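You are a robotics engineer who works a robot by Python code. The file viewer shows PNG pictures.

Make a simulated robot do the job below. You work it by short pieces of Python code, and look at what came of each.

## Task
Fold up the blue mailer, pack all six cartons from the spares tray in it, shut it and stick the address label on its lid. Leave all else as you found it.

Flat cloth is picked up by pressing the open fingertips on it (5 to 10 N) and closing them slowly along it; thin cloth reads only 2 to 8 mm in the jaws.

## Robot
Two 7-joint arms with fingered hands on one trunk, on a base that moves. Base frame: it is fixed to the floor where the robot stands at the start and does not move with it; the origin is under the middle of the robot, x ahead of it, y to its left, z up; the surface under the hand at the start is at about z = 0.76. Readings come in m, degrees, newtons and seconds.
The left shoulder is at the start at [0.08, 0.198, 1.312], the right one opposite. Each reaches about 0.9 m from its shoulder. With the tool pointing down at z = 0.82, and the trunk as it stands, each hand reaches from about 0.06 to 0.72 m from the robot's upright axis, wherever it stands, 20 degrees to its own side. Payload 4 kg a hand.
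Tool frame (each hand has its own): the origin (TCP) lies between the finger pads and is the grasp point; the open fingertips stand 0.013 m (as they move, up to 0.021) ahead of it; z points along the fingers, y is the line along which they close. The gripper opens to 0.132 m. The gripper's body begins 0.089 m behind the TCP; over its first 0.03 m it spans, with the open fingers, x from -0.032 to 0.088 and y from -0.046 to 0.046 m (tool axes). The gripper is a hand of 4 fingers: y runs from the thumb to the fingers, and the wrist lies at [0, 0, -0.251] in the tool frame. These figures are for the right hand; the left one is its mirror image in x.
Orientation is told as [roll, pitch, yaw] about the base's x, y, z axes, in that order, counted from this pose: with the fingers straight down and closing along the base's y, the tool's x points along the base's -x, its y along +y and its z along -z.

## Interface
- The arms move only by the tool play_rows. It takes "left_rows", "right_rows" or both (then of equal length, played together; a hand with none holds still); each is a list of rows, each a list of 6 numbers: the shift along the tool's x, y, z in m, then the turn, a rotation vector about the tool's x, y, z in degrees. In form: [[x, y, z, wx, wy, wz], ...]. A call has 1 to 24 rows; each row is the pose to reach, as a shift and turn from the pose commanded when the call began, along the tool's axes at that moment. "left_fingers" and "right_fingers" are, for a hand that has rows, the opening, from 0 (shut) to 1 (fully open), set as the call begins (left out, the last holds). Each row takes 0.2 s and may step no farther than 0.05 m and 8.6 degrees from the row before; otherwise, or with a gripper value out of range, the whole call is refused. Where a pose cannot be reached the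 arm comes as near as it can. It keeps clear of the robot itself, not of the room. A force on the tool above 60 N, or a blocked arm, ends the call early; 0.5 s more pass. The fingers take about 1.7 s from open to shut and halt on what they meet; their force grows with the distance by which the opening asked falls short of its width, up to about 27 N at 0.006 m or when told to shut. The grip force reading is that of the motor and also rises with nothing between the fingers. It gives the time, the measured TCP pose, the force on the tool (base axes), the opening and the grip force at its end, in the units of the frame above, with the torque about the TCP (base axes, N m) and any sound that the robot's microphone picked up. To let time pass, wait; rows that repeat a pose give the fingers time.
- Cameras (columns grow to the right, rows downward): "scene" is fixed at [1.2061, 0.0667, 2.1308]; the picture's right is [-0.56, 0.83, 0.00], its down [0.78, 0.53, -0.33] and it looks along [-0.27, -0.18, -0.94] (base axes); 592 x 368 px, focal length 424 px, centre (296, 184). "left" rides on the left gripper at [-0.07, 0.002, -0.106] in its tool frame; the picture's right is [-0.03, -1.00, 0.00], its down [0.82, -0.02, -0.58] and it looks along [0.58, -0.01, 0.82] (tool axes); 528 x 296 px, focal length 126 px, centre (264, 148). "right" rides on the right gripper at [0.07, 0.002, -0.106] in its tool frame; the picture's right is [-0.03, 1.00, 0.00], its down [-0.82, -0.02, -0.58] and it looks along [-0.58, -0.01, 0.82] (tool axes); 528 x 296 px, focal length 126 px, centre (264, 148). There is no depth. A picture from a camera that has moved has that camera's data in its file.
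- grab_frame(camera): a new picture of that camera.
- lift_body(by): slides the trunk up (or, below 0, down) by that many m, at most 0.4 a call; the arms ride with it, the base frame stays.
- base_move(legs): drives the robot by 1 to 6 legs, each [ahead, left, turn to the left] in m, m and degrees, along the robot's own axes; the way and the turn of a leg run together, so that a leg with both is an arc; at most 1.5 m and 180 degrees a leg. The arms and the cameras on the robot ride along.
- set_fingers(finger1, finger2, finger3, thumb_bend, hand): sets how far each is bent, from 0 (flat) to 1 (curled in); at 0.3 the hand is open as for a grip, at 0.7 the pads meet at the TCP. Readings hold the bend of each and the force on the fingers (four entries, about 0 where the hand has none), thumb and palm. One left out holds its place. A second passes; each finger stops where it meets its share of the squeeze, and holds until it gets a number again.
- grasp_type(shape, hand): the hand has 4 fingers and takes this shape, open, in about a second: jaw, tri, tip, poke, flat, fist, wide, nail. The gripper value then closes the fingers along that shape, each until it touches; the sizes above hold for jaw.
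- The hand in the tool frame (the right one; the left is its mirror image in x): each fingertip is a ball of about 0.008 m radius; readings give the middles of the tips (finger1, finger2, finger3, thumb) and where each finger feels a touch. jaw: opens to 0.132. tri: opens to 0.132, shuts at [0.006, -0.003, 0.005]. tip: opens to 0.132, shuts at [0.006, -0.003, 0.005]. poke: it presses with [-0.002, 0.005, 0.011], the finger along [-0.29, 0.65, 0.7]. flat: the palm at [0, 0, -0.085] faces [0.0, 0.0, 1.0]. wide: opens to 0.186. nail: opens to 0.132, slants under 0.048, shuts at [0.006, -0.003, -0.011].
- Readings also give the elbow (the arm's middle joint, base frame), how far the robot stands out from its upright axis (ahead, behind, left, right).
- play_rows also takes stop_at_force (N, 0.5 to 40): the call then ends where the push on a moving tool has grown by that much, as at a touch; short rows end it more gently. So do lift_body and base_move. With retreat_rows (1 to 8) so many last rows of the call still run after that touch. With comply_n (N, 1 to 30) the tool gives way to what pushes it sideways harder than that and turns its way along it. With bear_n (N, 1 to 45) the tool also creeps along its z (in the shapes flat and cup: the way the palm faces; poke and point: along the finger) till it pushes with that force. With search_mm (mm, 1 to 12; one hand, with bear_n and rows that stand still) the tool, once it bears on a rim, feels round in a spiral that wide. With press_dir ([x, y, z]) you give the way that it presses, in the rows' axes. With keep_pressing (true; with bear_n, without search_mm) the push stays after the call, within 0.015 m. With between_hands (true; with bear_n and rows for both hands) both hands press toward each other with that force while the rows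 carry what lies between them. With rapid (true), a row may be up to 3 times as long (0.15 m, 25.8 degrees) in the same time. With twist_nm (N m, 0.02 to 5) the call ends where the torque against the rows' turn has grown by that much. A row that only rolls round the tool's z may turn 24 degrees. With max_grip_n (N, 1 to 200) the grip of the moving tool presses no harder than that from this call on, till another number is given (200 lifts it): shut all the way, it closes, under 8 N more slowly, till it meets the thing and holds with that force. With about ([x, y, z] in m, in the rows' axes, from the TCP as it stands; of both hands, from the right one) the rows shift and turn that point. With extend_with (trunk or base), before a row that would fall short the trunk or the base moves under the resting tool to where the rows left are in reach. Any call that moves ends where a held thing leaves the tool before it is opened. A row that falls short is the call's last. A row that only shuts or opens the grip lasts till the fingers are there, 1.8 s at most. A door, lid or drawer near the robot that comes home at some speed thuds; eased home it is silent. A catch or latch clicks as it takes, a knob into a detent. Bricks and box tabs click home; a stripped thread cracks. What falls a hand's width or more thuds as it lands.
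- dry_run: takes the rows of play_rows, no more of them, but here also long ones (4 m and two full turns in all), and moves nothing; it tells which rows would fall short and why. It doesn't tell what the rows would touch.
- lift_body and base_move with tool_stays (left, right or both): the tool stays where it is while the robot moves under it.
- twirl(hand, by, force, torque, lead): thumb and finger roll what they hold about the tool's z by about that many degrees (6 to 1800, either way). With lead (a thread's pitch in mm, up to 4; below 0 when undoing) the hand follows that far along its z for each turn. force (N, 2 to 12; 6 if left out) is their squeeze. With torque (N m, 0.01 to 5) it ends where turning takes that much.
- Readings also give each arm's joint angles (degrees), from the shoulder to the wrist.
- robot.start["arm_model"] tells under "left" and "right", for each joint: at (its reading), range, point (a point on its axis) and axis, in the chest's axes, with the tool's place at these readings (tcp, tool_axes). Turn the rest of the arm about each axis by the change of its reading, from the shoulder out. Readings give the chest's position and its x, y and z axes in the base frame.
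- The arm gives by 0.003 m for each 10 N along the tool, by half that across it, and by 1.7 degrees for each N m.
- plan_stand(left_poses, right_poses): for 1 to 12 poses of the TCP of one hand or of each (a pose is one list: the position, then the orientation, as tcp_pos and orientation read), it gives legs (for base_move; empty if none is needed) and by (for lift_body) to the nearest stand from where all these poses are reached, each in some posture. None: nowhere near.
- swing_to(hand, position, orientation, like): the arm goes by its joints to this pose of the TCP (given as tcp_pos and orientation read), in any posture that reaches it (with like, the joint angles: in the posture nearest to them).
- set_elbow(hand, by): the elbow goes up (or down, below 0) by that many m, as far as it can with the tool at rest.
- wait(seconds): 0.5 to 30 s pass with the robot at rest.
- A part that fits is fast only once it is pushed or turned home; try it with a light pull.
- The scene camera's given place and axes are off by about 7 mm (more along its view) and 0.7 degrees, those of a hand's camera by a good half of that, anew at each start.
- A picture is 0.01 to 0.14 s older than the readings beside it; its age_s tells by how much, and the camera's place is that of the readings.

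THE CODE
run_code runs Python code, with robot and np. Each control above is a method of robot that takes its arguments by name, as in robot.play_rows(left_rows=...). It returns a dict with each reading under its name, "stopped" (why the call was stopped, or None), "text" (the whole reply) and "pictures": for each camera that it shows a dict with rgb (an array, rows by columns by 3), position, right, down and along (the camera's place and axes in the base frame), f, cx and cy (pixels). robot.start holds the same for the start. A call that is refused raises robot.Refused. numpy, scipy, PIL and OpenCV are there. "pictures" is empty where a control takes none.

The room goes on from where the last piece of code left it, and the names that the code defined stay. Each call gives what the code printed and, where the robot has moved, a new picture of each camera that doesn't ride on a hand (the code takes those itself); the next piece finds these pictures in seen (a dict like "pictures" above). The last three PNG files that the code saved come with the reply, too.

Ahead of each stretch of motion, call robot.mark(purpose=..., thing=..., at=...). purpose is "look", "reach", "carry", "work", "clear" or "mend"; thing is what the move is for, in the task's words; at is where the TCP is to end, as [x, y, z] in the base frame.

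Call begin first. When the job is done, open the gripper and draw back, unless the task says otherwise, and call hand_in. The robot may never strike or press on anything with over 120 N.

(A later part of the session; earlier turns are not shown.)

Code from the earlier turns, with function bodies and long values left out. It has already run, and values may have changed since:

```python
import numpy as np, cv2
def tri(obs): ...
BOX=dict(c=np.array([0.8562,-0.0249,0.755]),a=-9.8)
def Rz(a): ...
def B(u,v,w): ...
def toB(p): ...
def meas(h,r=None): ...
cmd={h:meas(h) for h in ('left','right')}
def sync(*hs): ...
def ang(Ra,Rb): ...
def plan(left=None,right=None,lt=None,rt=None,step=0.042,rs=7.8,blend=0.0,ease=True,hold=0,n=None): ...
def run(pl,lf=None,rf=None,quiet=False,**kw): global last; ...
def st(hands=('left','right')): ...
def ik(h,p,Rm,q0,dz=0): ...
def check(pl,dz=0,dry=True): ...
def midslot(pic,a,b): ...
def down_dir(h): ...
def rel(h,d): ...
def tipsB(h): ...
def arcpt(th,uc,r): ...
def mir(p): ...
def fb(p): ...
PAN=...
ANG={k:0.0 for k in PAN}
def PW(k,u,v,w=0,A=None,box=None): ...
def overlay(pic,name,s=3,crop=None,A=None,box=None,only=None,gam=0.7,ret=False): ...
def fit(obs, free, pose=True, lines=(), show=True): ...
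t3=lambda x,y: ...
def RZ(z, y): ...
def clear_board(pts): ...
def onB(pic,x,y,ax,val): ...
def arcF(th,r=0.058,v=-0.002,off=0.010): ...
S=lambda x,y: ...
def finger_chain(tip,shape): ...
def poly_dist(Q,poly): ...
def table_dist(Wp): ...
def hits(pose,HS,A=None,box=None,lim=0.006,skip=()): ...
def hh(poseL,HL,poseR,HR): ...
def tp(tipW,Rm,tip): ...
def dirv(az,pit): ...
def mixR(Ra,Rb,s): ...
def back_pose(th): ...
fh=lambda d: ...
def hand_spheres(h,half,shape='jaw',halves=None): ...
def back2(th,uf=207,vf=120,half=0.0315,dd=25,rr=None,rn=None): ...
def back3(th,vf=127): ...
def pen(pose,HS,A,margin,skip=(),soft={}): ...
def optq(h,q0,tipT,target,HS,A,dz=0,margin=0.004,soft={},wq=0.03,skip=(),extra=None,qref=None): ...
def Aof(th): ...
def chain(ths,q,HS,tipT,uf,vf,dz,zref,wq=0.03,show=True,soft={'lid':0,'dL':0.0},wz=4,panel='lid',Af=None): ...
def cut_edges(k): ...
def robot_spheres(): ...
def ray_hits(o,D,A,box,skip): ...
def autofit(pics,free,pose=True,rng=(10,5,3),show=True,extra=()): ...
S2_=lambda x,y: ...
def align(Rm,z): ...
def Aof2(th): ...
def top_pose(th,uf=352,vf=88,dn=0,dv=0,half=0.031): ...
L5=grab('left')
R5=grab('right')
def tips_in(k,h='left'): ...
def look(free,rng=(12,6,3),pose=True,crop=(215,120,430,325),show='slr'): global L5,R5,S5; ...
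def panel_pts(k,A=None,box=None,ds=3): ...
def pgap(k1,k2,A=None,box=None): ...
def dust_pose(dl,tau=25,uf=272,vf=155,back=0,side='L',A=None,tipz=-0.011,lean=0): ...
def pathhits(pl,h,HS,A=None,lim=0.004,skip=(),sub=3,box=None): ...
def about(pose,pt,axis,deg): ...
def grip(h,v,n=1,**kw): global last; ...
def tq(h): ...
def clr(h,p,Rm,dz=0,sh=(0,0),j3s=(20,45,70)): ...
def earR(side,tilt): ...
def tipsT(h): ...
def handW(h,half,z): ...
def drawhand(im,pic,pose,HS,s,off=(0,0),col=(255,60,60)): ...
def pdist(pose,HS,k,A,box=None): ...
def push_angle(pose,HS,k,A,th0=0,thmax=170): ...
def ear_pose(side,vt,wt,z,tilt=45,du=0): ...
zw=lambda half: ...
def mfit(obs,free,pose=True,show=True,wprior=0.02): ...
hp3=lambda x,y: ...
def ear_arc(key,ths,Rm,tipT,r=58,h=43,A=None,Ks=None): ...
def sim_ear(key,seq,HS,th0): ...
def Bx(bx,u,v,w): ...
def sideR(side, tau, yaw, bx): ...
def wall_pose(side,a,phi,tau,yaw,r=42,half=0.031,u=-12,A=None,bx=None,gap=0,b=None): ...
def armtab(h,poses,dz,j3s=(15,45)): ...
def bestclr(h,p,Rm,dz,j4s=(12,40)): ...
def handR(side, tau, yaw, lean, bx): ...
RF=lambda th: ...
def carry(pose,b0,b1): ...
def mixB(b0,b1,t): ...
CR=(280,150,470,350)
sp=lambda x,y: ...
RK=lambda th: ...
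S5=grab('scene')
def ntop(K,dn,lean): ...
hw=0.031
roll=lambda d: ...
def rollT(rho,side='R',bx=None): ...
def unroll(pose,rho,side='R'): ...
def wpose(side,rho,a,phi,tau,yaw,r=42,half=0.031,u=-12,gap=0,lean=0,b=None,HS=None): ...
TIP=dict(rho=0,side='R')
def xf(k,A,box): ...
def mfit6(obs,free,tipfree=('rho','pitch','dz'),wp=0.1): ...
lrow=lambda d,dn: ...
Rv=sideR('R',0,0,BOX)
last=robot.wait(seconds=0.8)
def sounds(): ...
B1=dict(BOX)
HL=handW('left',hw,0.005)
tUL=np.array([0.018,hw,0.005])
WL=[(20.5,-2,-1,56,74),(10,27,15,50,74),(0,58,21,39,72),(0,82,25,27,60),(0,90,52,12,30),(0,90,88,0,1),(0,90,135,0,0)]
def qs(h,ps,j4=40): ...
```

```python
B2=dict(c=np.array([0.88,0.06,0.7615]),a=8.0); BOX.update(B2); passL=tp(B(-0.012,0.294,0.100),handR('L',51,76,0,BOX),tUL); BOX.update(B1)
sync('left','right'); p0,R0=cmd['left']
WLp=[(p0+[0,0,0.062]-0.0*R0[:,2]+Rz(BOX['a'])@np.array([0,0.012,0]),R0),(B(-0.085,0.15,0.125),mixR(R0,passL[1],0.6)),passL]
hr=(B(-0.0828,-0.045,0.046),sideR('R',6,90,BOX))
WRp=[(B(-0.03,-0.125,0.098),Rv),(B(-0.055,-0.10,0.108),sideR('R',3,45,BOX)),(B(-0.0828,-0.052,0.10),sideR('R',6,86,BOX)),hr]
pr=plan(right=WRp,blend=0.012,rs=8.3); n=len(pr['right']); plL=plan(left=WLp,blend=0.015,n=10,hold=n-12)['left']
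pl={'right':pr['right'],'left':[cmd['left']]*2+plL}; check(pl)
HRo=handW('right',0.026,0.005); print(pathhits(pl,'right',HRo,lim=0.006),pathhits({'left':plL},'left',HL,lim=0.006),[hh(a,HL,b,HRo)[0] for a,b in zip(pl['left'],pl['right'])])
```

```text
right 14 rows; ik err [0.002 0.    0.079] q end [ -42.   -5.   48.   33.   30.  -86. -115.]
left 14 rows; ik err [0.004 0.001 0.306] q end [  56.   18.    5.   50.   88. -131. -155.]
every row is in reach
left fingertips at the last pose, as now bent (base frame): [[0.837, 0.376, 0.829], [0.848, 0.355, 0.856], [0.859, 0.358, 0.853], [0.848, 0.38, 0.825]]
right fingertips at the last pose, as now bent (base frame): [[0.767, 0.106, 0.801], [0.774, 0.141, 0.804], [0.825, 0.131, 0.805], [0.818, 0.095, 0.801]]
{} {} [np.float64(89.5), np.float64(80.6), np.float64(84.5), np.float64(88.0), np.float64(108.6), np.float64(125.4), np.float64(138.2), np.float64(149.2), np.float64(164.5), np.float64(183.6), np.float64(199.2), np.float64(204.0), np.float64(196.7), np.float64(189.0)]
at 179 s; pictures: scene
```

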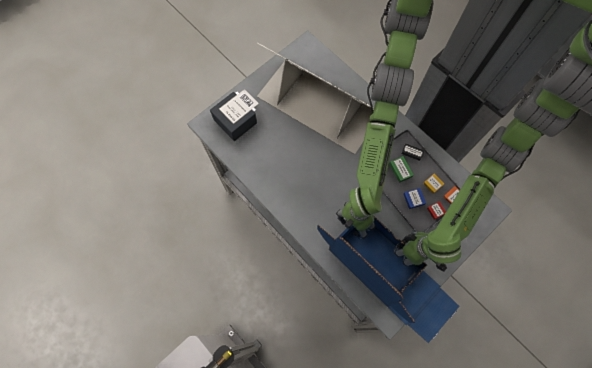

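```python
robot.mark(purpose='reach',thing='front wall and left side flap of the blue mailer',at=hr[0].tolist())
run({'right':pl['right'][:3],'left':[cmd['left']]*3},lf=(2*hw-0.016)/0.186); print(tipsT('left'),sounds())
assert last['left_opening']>0.015
run({'right':pl['right'][3:],'left':plL[:11]},rf=0.22); print(sounds())
look(None,crop=CR,show='sr'); tips_in('F','right')
```

```text
t 181.2 stopped: None | chest z 1.431 |  []
  right B [-0.0336 -0.1192  0.0993] err mm [ 2.7 -0.5 -1.2] 0.6deg F_B [-0.2 -0.  -0.5] open 0.0359 gf 0.1 ff [0.1, 0.0, 0.1, 0.0, 0.0, 0.0] q [-33.2, -11.6, 65.6, 27.4, 29.4, -96.2, -39.6]
  left B [-0.0789  0.0449  0.0428] err mm [0.1 0.5 1.2] 0.6deg F_B [-0.   0.6  0.2] open 0.0458 gf 0.0 ff [0.0, 0.1, 0.0, 0.0, 0.0, 0.0] q [10.0, -9.7, 9.3, 88.5, 47.5, -109.4, -154.0]
  board clearance 0.101
[[-0.0178  0.0303  0.005 ]
 [ 0.0179  0.0312  0.0062]
 [ 0.0175 -0.0293  0.0052]
 [-0.019  -0.0302  0.005 ]] []
t 183.8 stopped: None | chest z 1.4292 |  []
  right B [-0.0819 -0.0452  0.0473] err mm [ 0.9 -0.2  1.3] 0.2deg F_B [ 0.4 -1.4 -0.4] open 0.0285 gf 0.0 ff [0.0, 0.0, 0.0, 0.1, 0.0, 0.1] q [-42.4, -5.6, 49.1, 32.8, 29.5, -85.7, -114.6]
  left B [-0.0769  0.2138  0.0812] err mm [ 0.7 -1.4 -2.5] 0.7deg F_B [-0.4 -0.8 -0.2] open 0.0462 gf 0.0 ff [0.1, 0.0, 0.0, 0.1, 0.0, 0.0] q [55.3, 16.6, 6.3, 50.2, 88.0, -131.5, -154.6]
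  board clearance 0.077
[]
[[-121.0, -62.0, -23.0], [-125.0, -27.0, -23.0], [-127.0, -27.0, 21.0], [-122.0, -64.0, 21.0]]
at 184 s; pictures: scene, s.png, r.png
```

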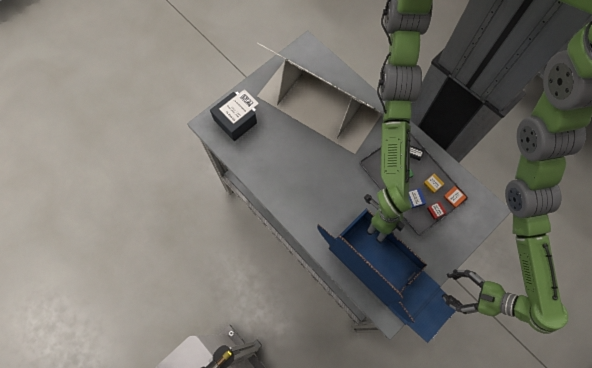

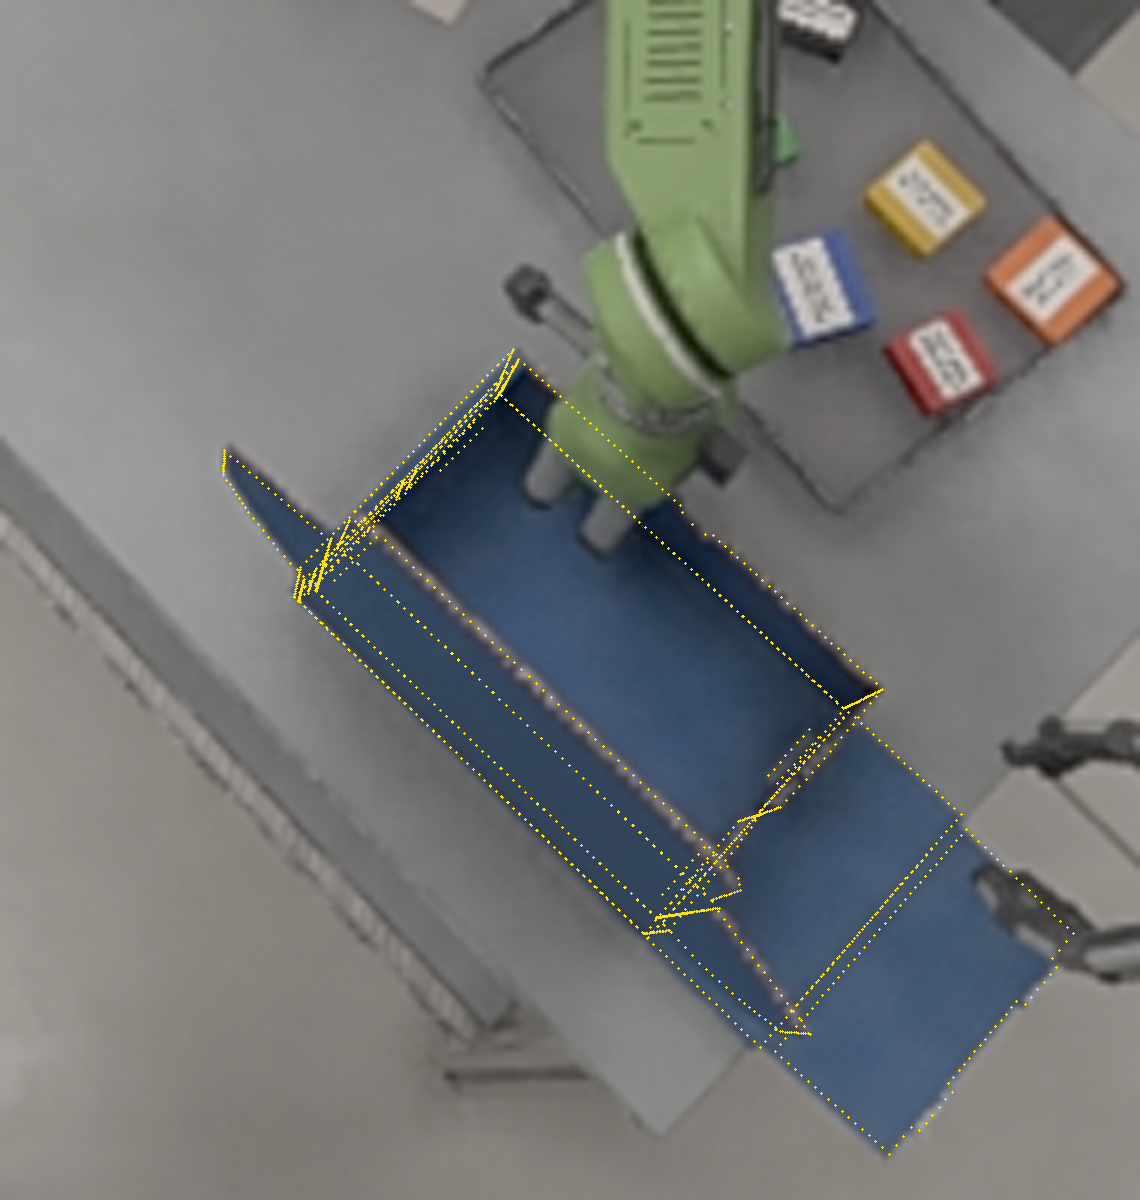

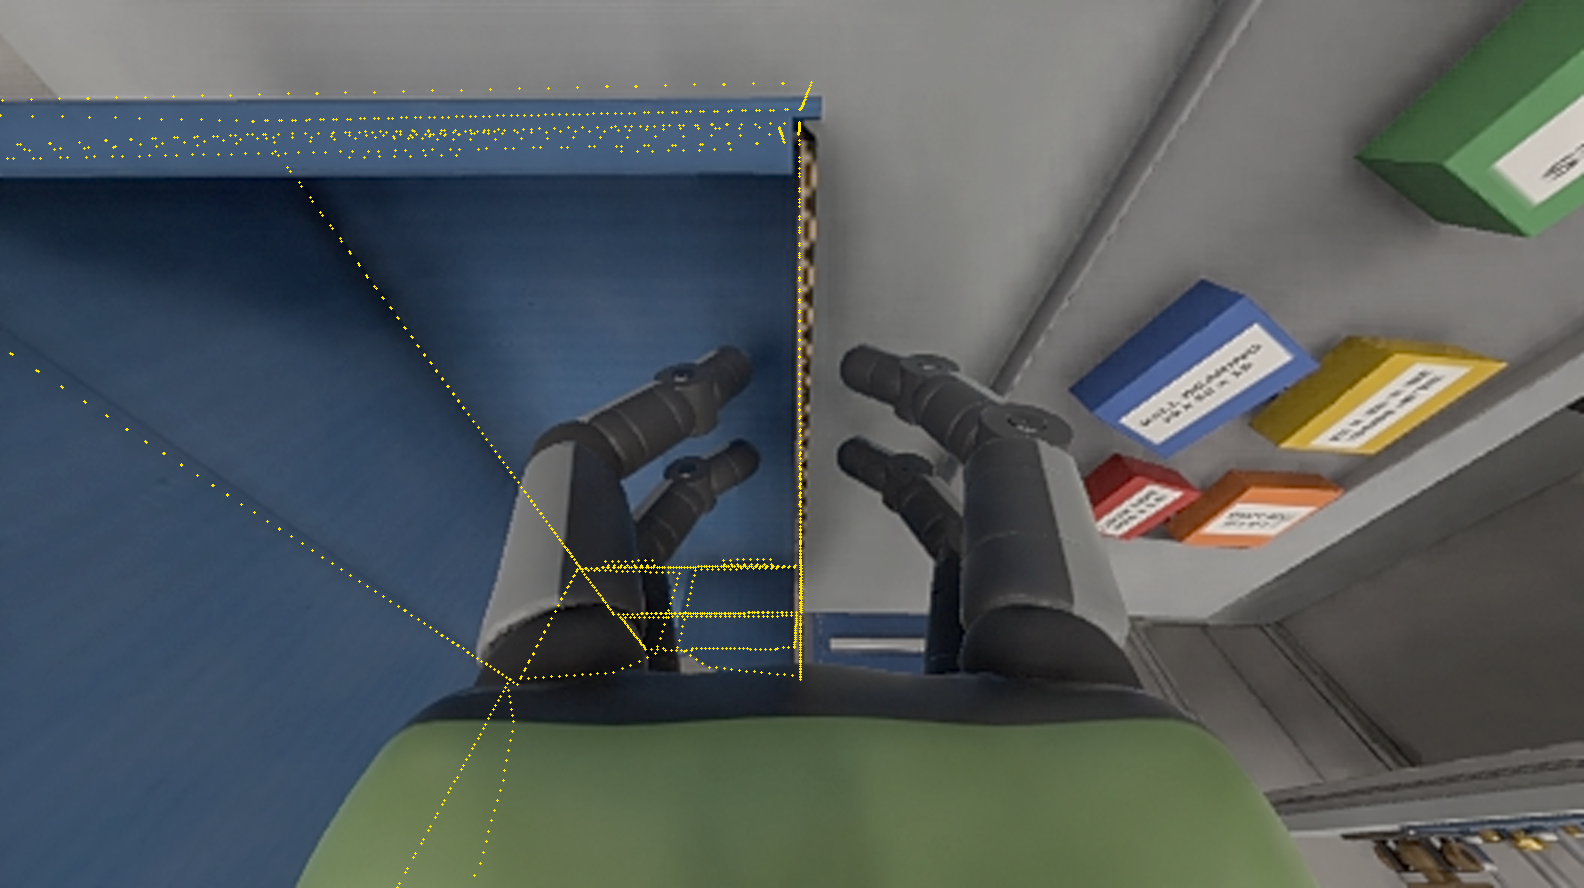

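```python
ANG.update(AR=90,CR=90); BOX['c']=B(0,0.001,0); B1=dict(BOX)
grip('right',0.0,n=1)
if last['right_grasp_force']<20 or max(last['right_finger forces'])<15: last=robot.wait(seconds=0.5); st(('right',))
sync('right'); g1=cmd['right']; holdR=carry(g1,B1,B2); BOX.update(B2)
def rollR(d,dn=0): pv,Q=rollT(d,'L'); return (pv+Q@(holdR[0]-pv)-[0,0,dn],Q@holdR[1])
p1=plan(right=[holdR],n=6)['right']; pl={'right':p1+[rollR(d) for d in (2,6,11,16,19.5,21)]}; check(pl)
print([fh(hits(cmd['left'],HL,ANG,mixB(B1,B2,t),lim=0.015)) for t in (0,0.3,0.6,1)],[fh(hits(unroll(cmd['left'],d,'L'),HL,lim=0.02,skip=('table',))) for d in (8,12,15,18,21)])
robot.mark(purpose='carry',thing='blue mailer',at=pl['right'][-1][0].tolist())
run(pl); TIP.update(side='L',rho=20,pitch=0,dz=0); CR=(260,130,460,330); look(None,crop=CR,show='sl')
```

```text
t 185.5 stopped: None | chest z 1.4291 |  []
  right B [-0.082  -0.0459  0.0477] err mm [0.8 0.1 1.7] 0.3deg F_B [ 0.2 -0.2  0.1] open 0.0 gf 23.3 ff [1.9, 2.3, 2.6, 0.1, 1.6, 0.0] q [-42.4, -5.7, 49.2, 32.9, 29.4, -85.6, -114.5]
  board clearance 0.077
t 186.0 stopped: None | chest z 1.4291 |  []
  right B [-0.0823 -0.046   0.0474] err mm [0.5 0.  1.4] 0.1deg F_B [0.3 1.8 0.1] open 0.0 gf 27.5 ff [24.0, 24.1, 22.9, 0.1, 25.6, 0.1] q [-42.4, -5.6, 49.2, 32.8, 29.4, -85.6, -114.5]
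  board clearance 0.078
right 12 rows; ik err [0.001 0.001 0.044] q end [ -10.  -13.   52.   38.   58. -100. -164.]
every row is in reach
right fingertips at the last pose, as now bent (base frame): [[0.803, -0.035, 0.821], [0.8, -0.003, 0.838], [0.812, -0.001, 0.838], [0.815, -0.034, 0.821]]
[{}, {}, {}, {}] [{}, {'CL/f2.tip': 17.9, 'CL/f3.tip': 18.2}, {'CL/f2.tip': 17.7}, {}, {}]
t 188.8 stopped: None | chest z 1.4291 |  []
  right B [-0.0808 -0.0692  0.0734] err mm [ 1.5 -0.1  0.6] 0.3deg F_B [-0.3 -0.8  0.5] open 0.0 gf 26.5 ff [25.3, 23.4, 23.2, 0.0, 25.6, 0.0] q [-9.9, -12.6, 52.3, 37.9, 57.4, -99.8, -163.6]
  board clearance 0.048
at 189 s; pictures: scene, s.png, l.png
```

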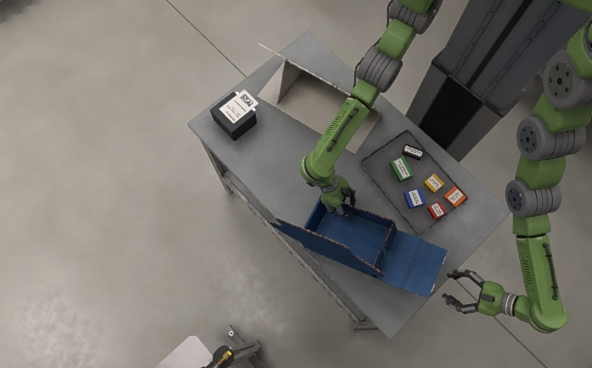

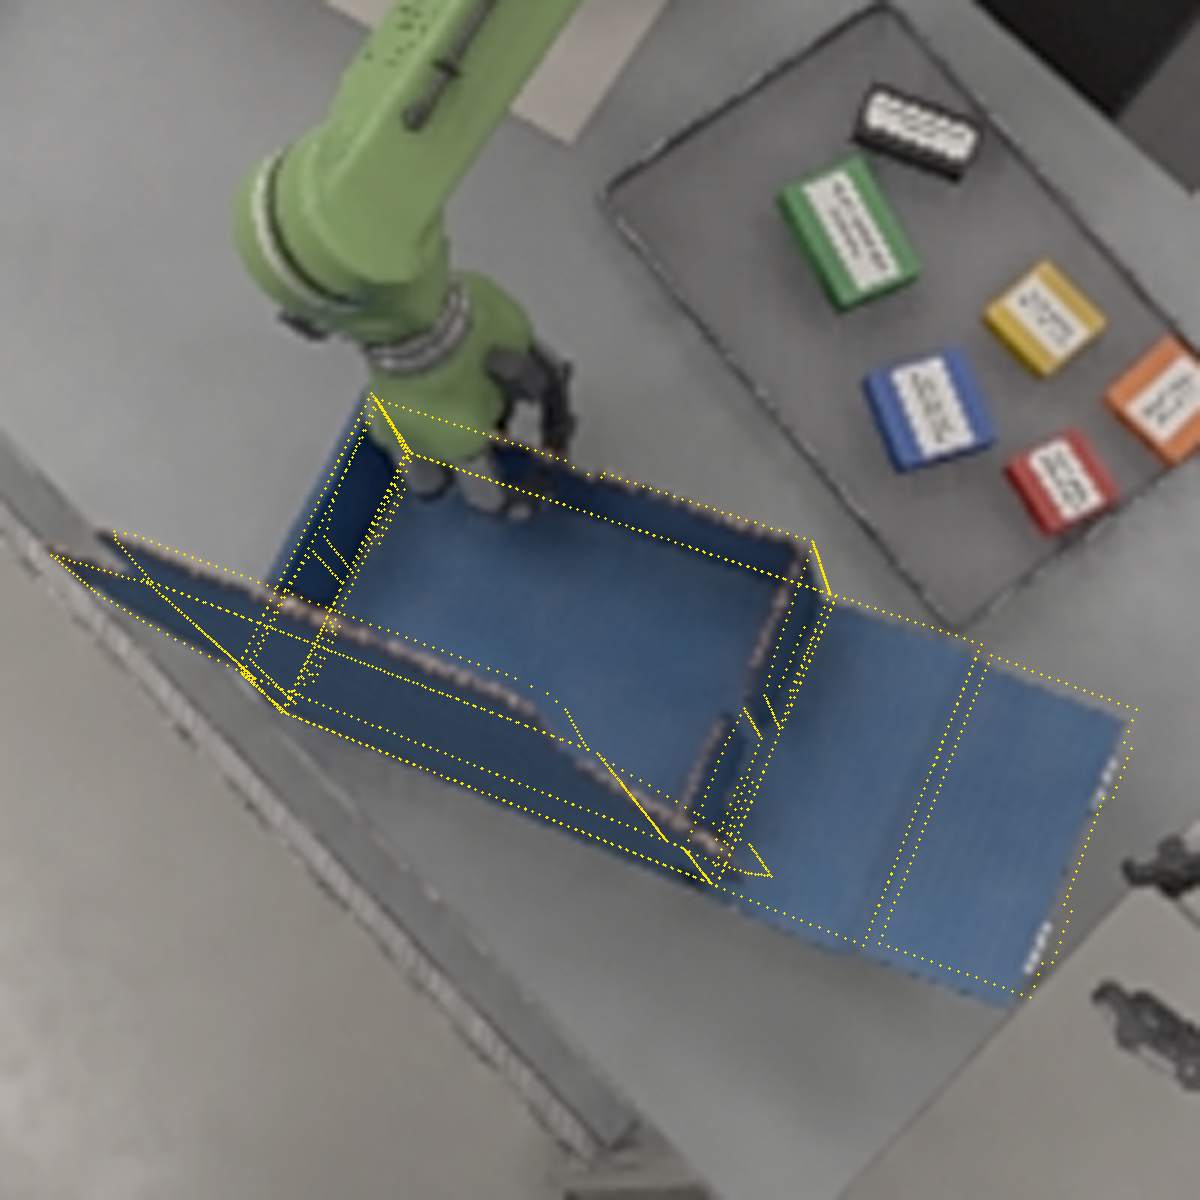

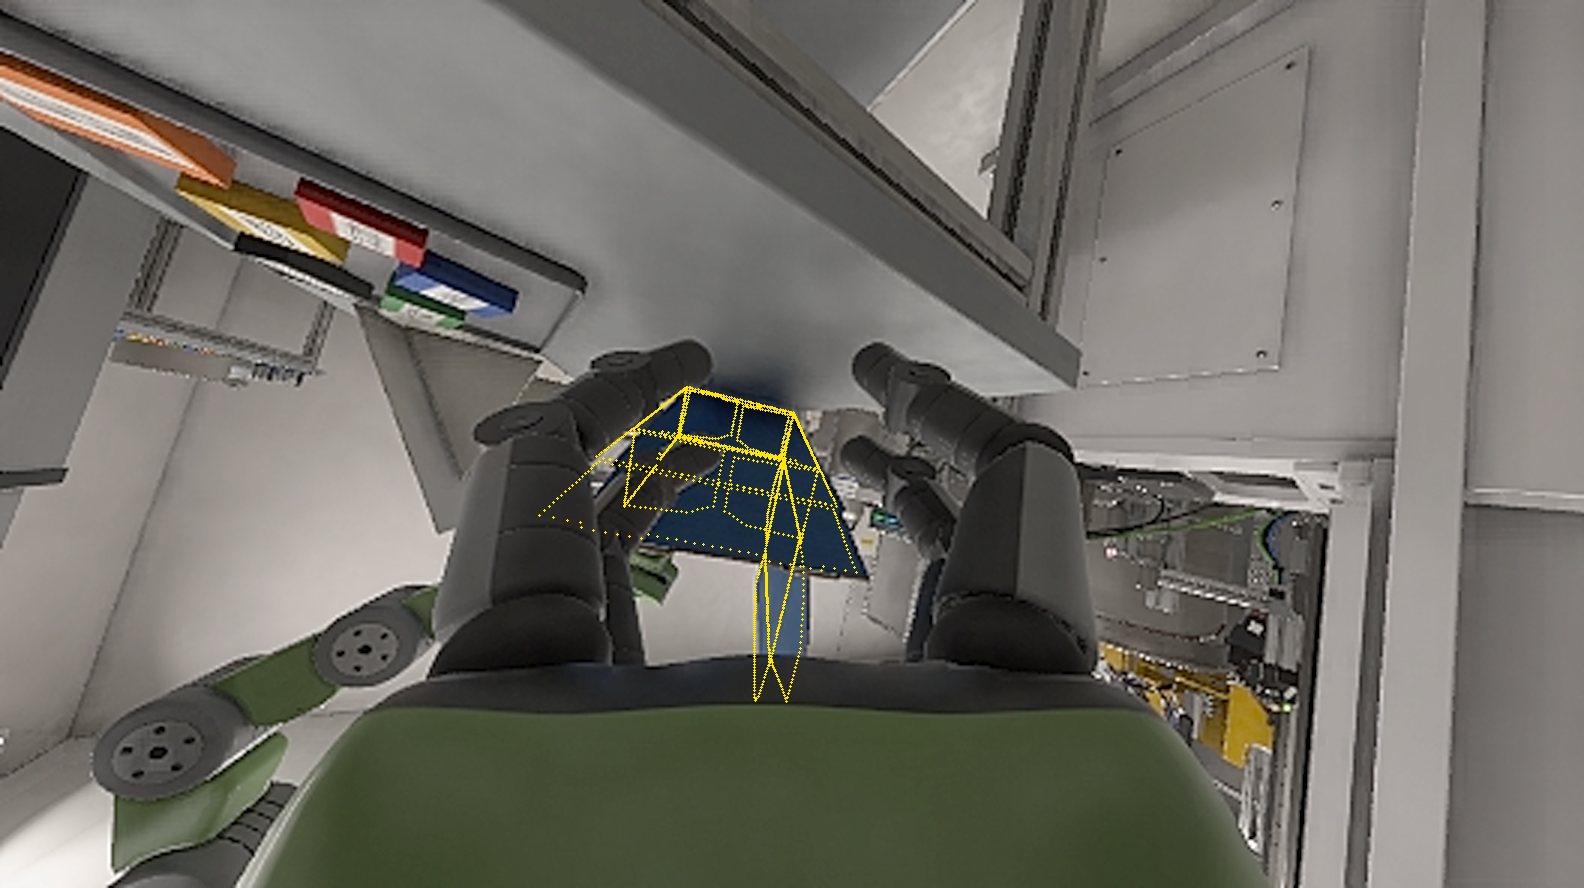

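```python
sp=lambda x,y:np.array([260+x/6,130+y/6])
obs=[(S5,sp(1126,722),'CL',-75.5,281),(S5,sp(1013,1010),'CL',75.5,281),(S5,sp(845,955),'AL',82,202),(S5,sp(802,540),'F',-156.5,123),(S5,sp(50,551),'dR',288,-181),(L5,hp3(867,578),'CL',75.5,281),(S5,sp(702,885),'K',81.5,123),(S5,sp(825,594),'F',-81.5,123)]
mfit6(obs,['AL','K'],wp=0.15)
print(toB(tri([(S5,*sp(1013,1010)),(L5,*hp3(867,578))])[0]),toB(PW('CL',75.5,281,0)),toB(PW('CL',-12,281,0)),toB(PW('base',81,-126,-2.5)),toB(PW('base',-81,-126,-2.5)), toB(meas('left')[0]+meas('left')[1]@tUL), toB(holdR[0]))
overlay(S5,'s.png',6,CR); overlay(R5,'r.png')
```

```text
box [0.8803 0.0583 0.7615] 5.96 {'rho': 21.2, 'pitch': 3.4, 'dz': -1.5} {'AL': 0.3, 'K': 88.6} [1.2 0.2 1.  2.1 1.9 0.2 0.9 0.6]
[0.0757 0.2539 0.1424] [0.0756 0.2538 0.1422] [-0.0118  0.252   0.147 ] [ 0.0809 -0.1243 -0.0085] [-0.0809 -0.1277  0.0004] [-0.0224  0.2935  0.0975] [-0.0807 -0.0472  0.0474]
at 189 s; pictures: s.png, r.png
```

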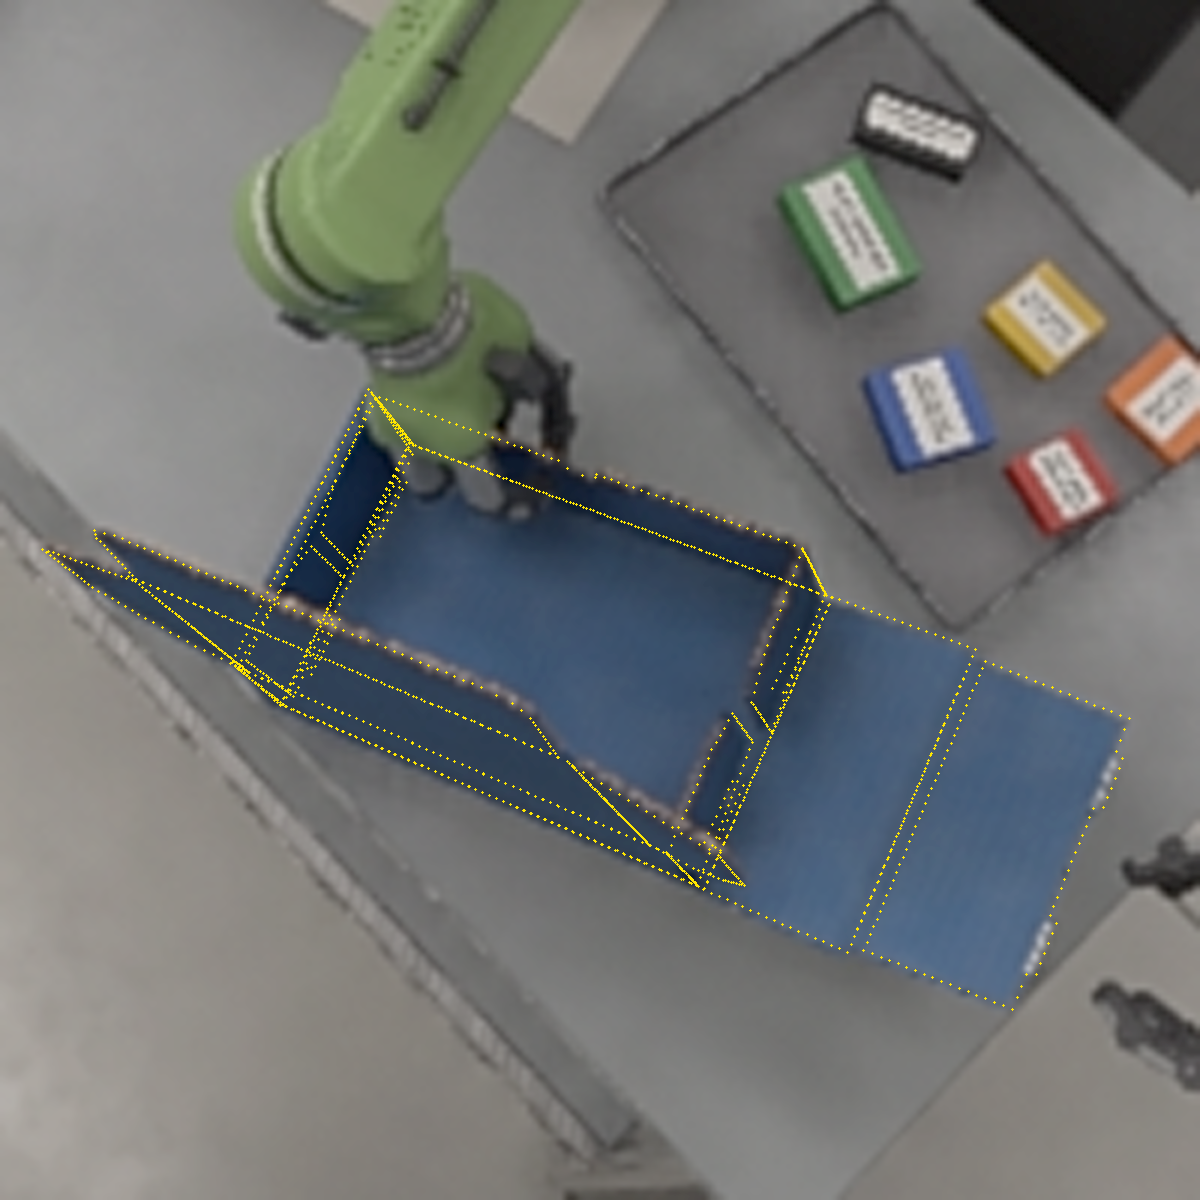

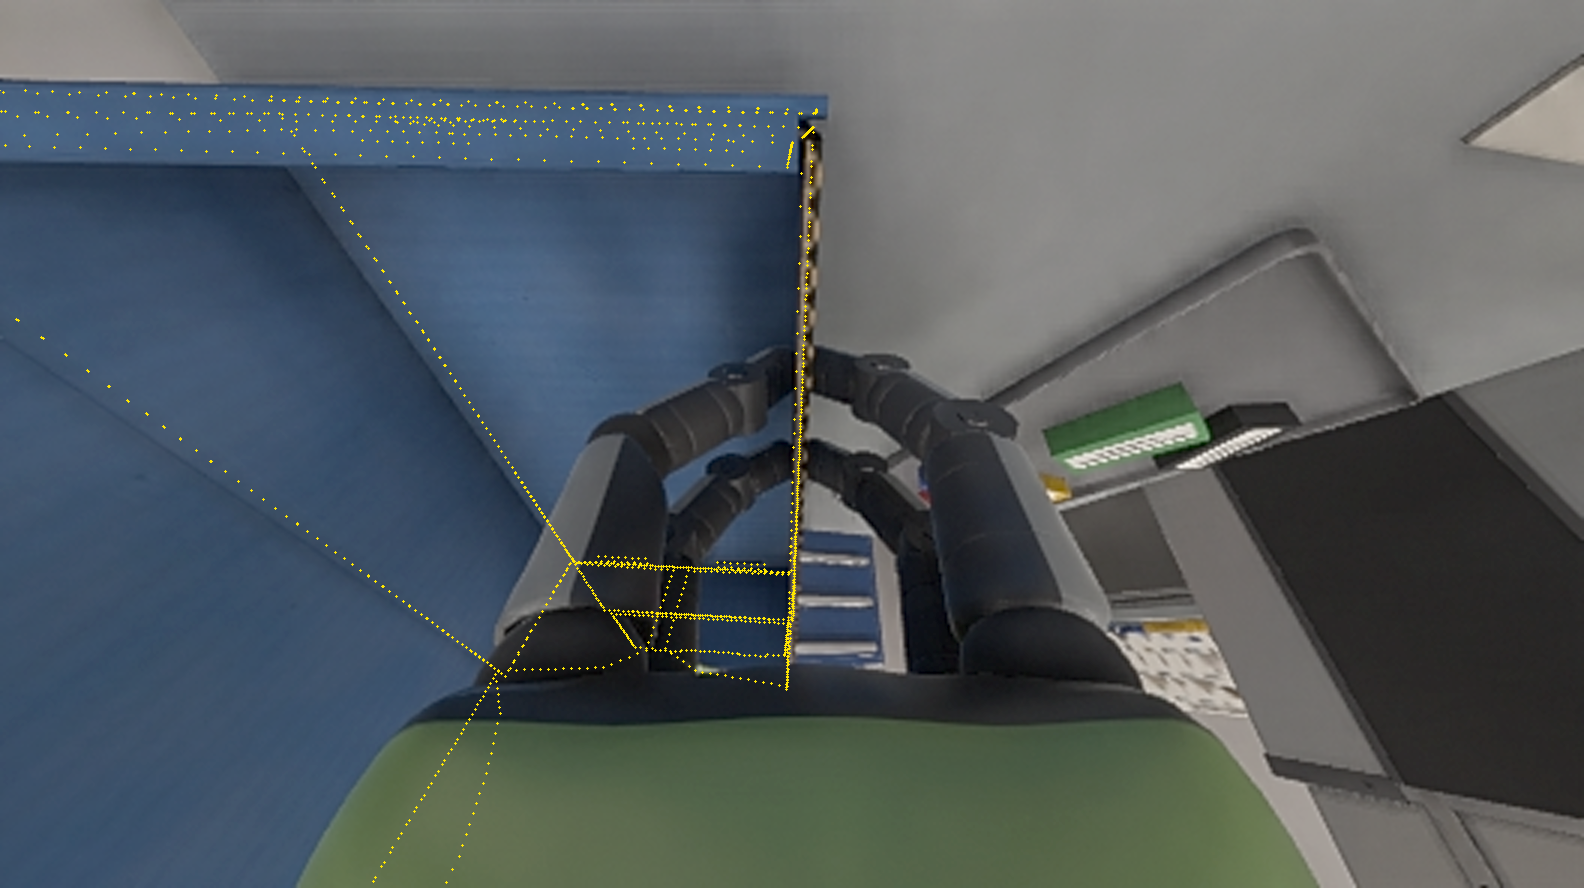

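```python
print(B2, holdR)
print({k:(PAN[k][0],PAN[k][1]) for k in PAN})
look(None); st()
```

```text
(left=None, right=None, lt=None, rt=None, step=0.042, rs=7.8, blend=0.0, ease=True, hold=0, n=None)
{'c': array([0.88  , 0.06  , 0.7615]), 'a': 8.0} (array([0.8049, 0.003 , 0.8089]), array([[ 0.1367, -0.9905, -0.0126],
       [-0.9851, -0.1373,  0.1038],
       [-0.1045, -0.0017, -0.9945]]))
{'base': (None, None), 'F': ('base', ((-81.5, 0), (0, 1))), 'K': ('base', ((81.5, 0), (0, -1))), 'lid': ('K', ((158, 0), (0, -1))), 'tuck': ('lid', ((318, 0), (0, -1))), 'eFL': ('F', ((0, 123), (1, 0))), 'eKL': ('K', ((0, 123), (1, 0))), 'dL': ('lid', ((0, 114.5), (1, 0))), 'AL': ('base', ((0, 126), (1, 0))), 'BL': ('AL', ((0, 202), (1, 0))), 'CL': ('BL', ((0, 208.5), (1, 0))), 's1L': ('base', None), 's2L': ('base', None), 'eFR': ('F', ((0, -123), (-1, 0))), 'eKR': ('K', ((0, -123), (-1, 0))), 'dR': ('lid', ((0, -114.5), (-1, 0))), 'AR': ('base', ((0, -126), (-1, 0))), 'BR': ('AR', ((0, -202), (-1, 0))), 'CR': ('BR', ((0, -208.5), (-1, 0))), 's1R': ('base', None), 's2R': ('base', None)}
t 188.8 stopped: None | chest z 1.4291 |  []
  left B [0.0025 0.3141 0.0812] err mm [ 0.1 -1.5 -2.5] 0.9deg F_B [ 0.4  0.2 -0.4] open 0.0462 gf 0.0 ff [0.0, 0.0, 0.0, 0.0, 0.1, 0.0] q [55.4, 16.7, 6.2, 50.1, 87.9, -131.5, -154.7]
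  right B [-0.0784 -0.0704  0.0734] err mm [ 1.5 -0.   0.6] 0.3deg F_B [-0.3 -0.8  0.5] open 0.0 gf 26.5 ff [25.3, 23.4, 23.2, 0.0, 25.6, 0.0] q [-9.9, -12.6, 52.3, 37.9, 57.4, -99.8, -163.6]
  board clearance 0.048
at 189 s; pictures: s.png, l.png, r.png
```

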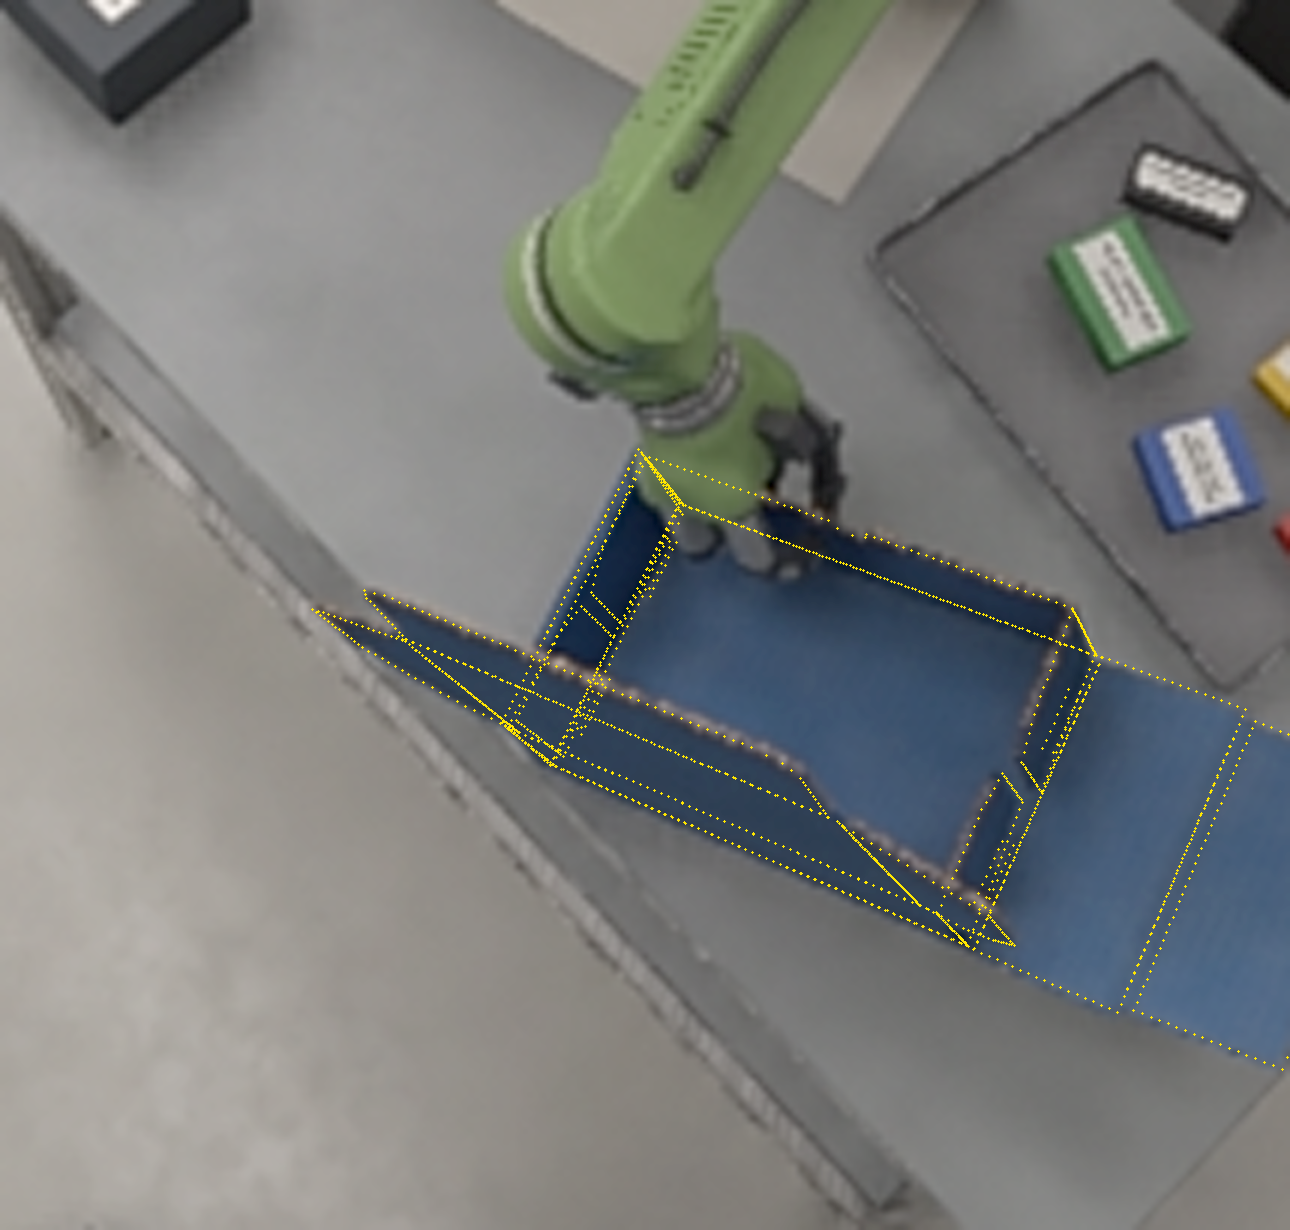

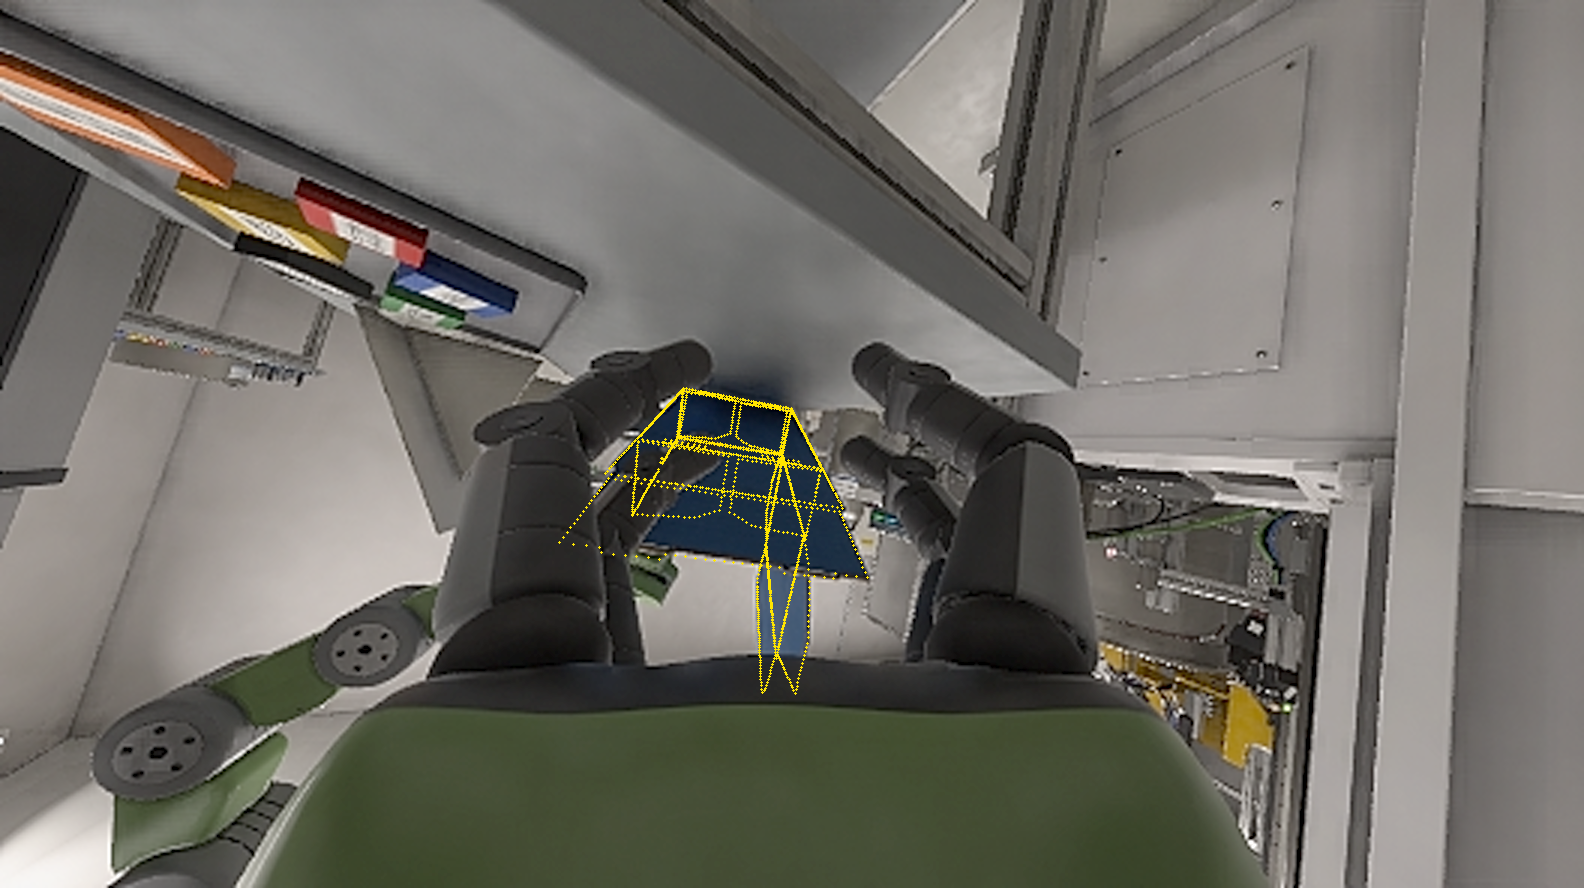

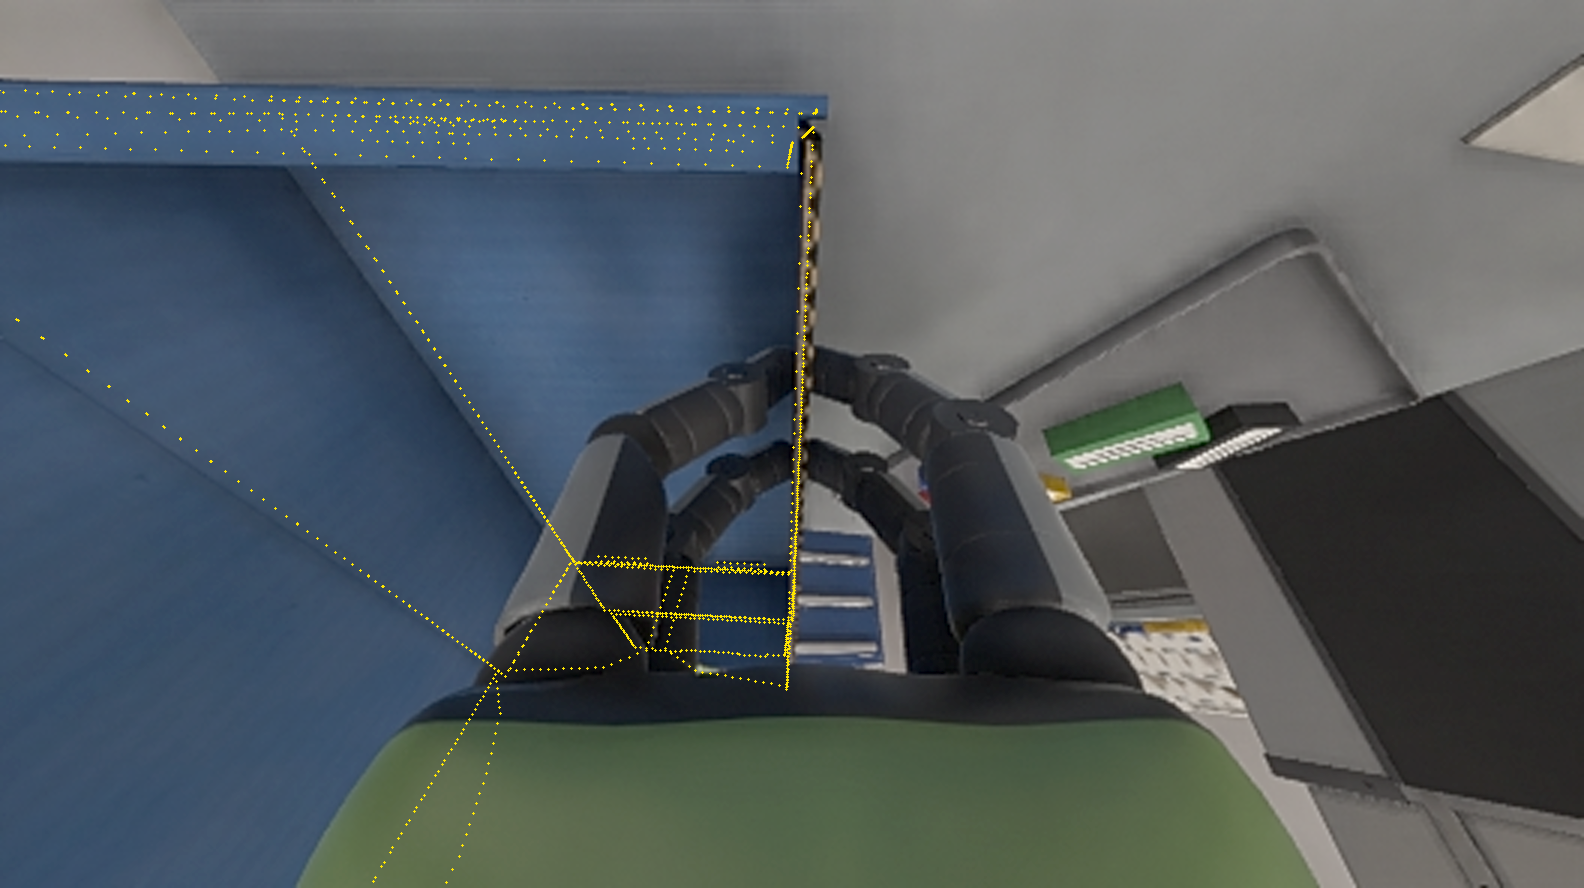

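```python
BT=dict(BOX); TT=dict(TIP); print({k:round(v,1) for k,v in ANG.items()})
def rollR(d,dn=0): pv,Q=rollT(d,'L',B2); return (pv+Q@(holdR[0]-pv)-[0,0,dn],Q@holdR[1])
print('cmd vs rollR(21)',(cmd['right'][0]-rollR(21)[0])*1000,ang(cmd['right'][1],rollR(21)[1]))
# tipped-state flap geometry
for r in (208.5,250,281): print(r,[ (toB(PW('CL',u,r))*1000).round(0) for u in (-60,0,60)])
TIP.update(rho=0,pitch=0,dz=0); BOX.update(c=np.array([0.8802,0.059,0.7615]),a=7.4)
WS=[(20.5,-2,-1,56,74),(18,5,6,55,74),(14,15,11,53,74),(10,27,15,50,74),(6,38,18,47,74),(2.5,49,20,43,73),(0,58,21,39,72),(0,66,22,35,70)]
WP=[wpose('L',*w) for w in WS]
q=np.array(last['left_joint angles'])
for w,(ps,A_,info) in zip(WS,WP):
    q,ep,er=ik('left',ps[0],ps[1],q,0)
    print(w,(toB(ps[0])*1000).round(1),info,'ik',round(ep,4),round(er,2),q.round(0),hits(unroll(ps,w[0],'L'),HL,A_,lim=0.003,skip=('table',)),'tbl',hits(ps,HL,A_,lim=0.01).get('table',''))
print('now',(toB(cmd['left'][0])*1000).round(1))
```

```text
{'base': 0.0, 'F': 91.0, 'K': 88.6, 'lid': 0.0, 'tuck': 4.0, 'eFL': 88.0, 'eKL': 92.0, 'dL': -6.8, 'AL': 0.3, 'BL': 0.0, 'CL': 0.0, 's1L': 0.0, 's2L': 0.0, 'eFR': 90.0, 'eKR': 90.0, 'dR': 0.0, 'AR': 90.0, 'BR': 90.0, 'CR': 90.0, 's1R': 0.0, 's2R': 0.0}
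cmd vs rollR(21) [0. 0. 0.] 0.0
208.5 [array([-60., 184., 123.]), array([  0., 185., 120.]), array([ 60., 186., 116.])]
250 [array([-60., 222., 138.]), array([  0., 223., 135.]), array([ 60., 225., 132.])]
281 [array([-60., 251., 150.]), array([  0., 252., 146.]), array([ 60., 253., 143.])]
(20.5, -2, -1, 56, 74) [ 12.8 254.8  80.6] (np.float64(18.5), 'f2.m') ik 0.0008 0.0 [  50.   14.    6.   50.   92. -128. -153.] {'CL/f2.p': np.float64(2.6), 'CL/f2.m': np.float64(-0.5)} tbl 
(18, 5, 6, 55, 74) [ 12.8 254.3  94.4] (np.float64(10.0), 'f2.m') ik 0.0025 0.0 [  50.   11.    9.   54.   95. -132. -147.] {'CL/f2.m': np.float64(-0.4)} tbl 
(14, 15, 11, 53, 74) [ 12.8 250.8  99.7] (np.float64(4.0), 'f2.m') ik 0.0012 0.0 [  49.    8.   11.   58.   94. -132. -145.] {'CL/f2.m': np.float64(-0.6), 'CL/f2.d': np.float64(1.3), 'CL/f2.tip': np.float64(2.8)} tbl 
(10, 27, 15, 50, 74) [ 12.8 241.6 104.1] (np.float64(0.0), 'f2.tip') ik 0.0012 0.0 [  46.    4.   14.   63.   92. -131. -142.] {'CL/f2.m': np.float64(-0.3), 'CL/f2.d': np.float64(-0.4), 'CL/f2.tip': np.float64(-0.5)} tbl 
(6, 38, 18, 47, 74) [ 12.8 233.2 101. ] (np.float64(0.0), 'f2.tip') ik 0.0005 0.0 [  44.    2.   14.   66.   89. -129. -141.] {'CL/f2.m': np.float64(2.2), 'CL/f2.d': np.float64(0.8), 'CL/f2.tip': np.float64(-0.5)} tbl 
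(2.5, 49, 20, 43, 73) [ 12.4 222.   98.4] (np.float64(0.0), 'f2.tip') ik 0.0007 0.0 [  41.   -1.   15.   70.   84. -126. -139.] {'CL/f2.d': np.float64(1.7), 'CL/f2.tip': np.float64(-0.5)} tbl 
(0, 58, 21, 39, 72) [ 11.9 210.9  96.8] (np.float64(0.0), 'f2.tip') ik 0.0007 0.0 [  37.   -3.   16.   74.   80. -123. -136.] {'CL/f2.d': np.float64(2.2), 'CL/f2.tip': np.float64(-0.5)} tbl 
(0, 66, 22, 35, 70) [ 11.  195.7 105.7] (np.float64(0.0), 'f2.tip') ik 0.0012 0.0 [  33.   -6.   18.   79.   76. -122. -129.] {'CL/f2.d': np.float64(2.9), 'CL/f2.tip': np.float64(-0.5)} tbl 
now [ 10.4 314.7  83.7]
at 189 s; pictures: none, as the robot has not moved
```

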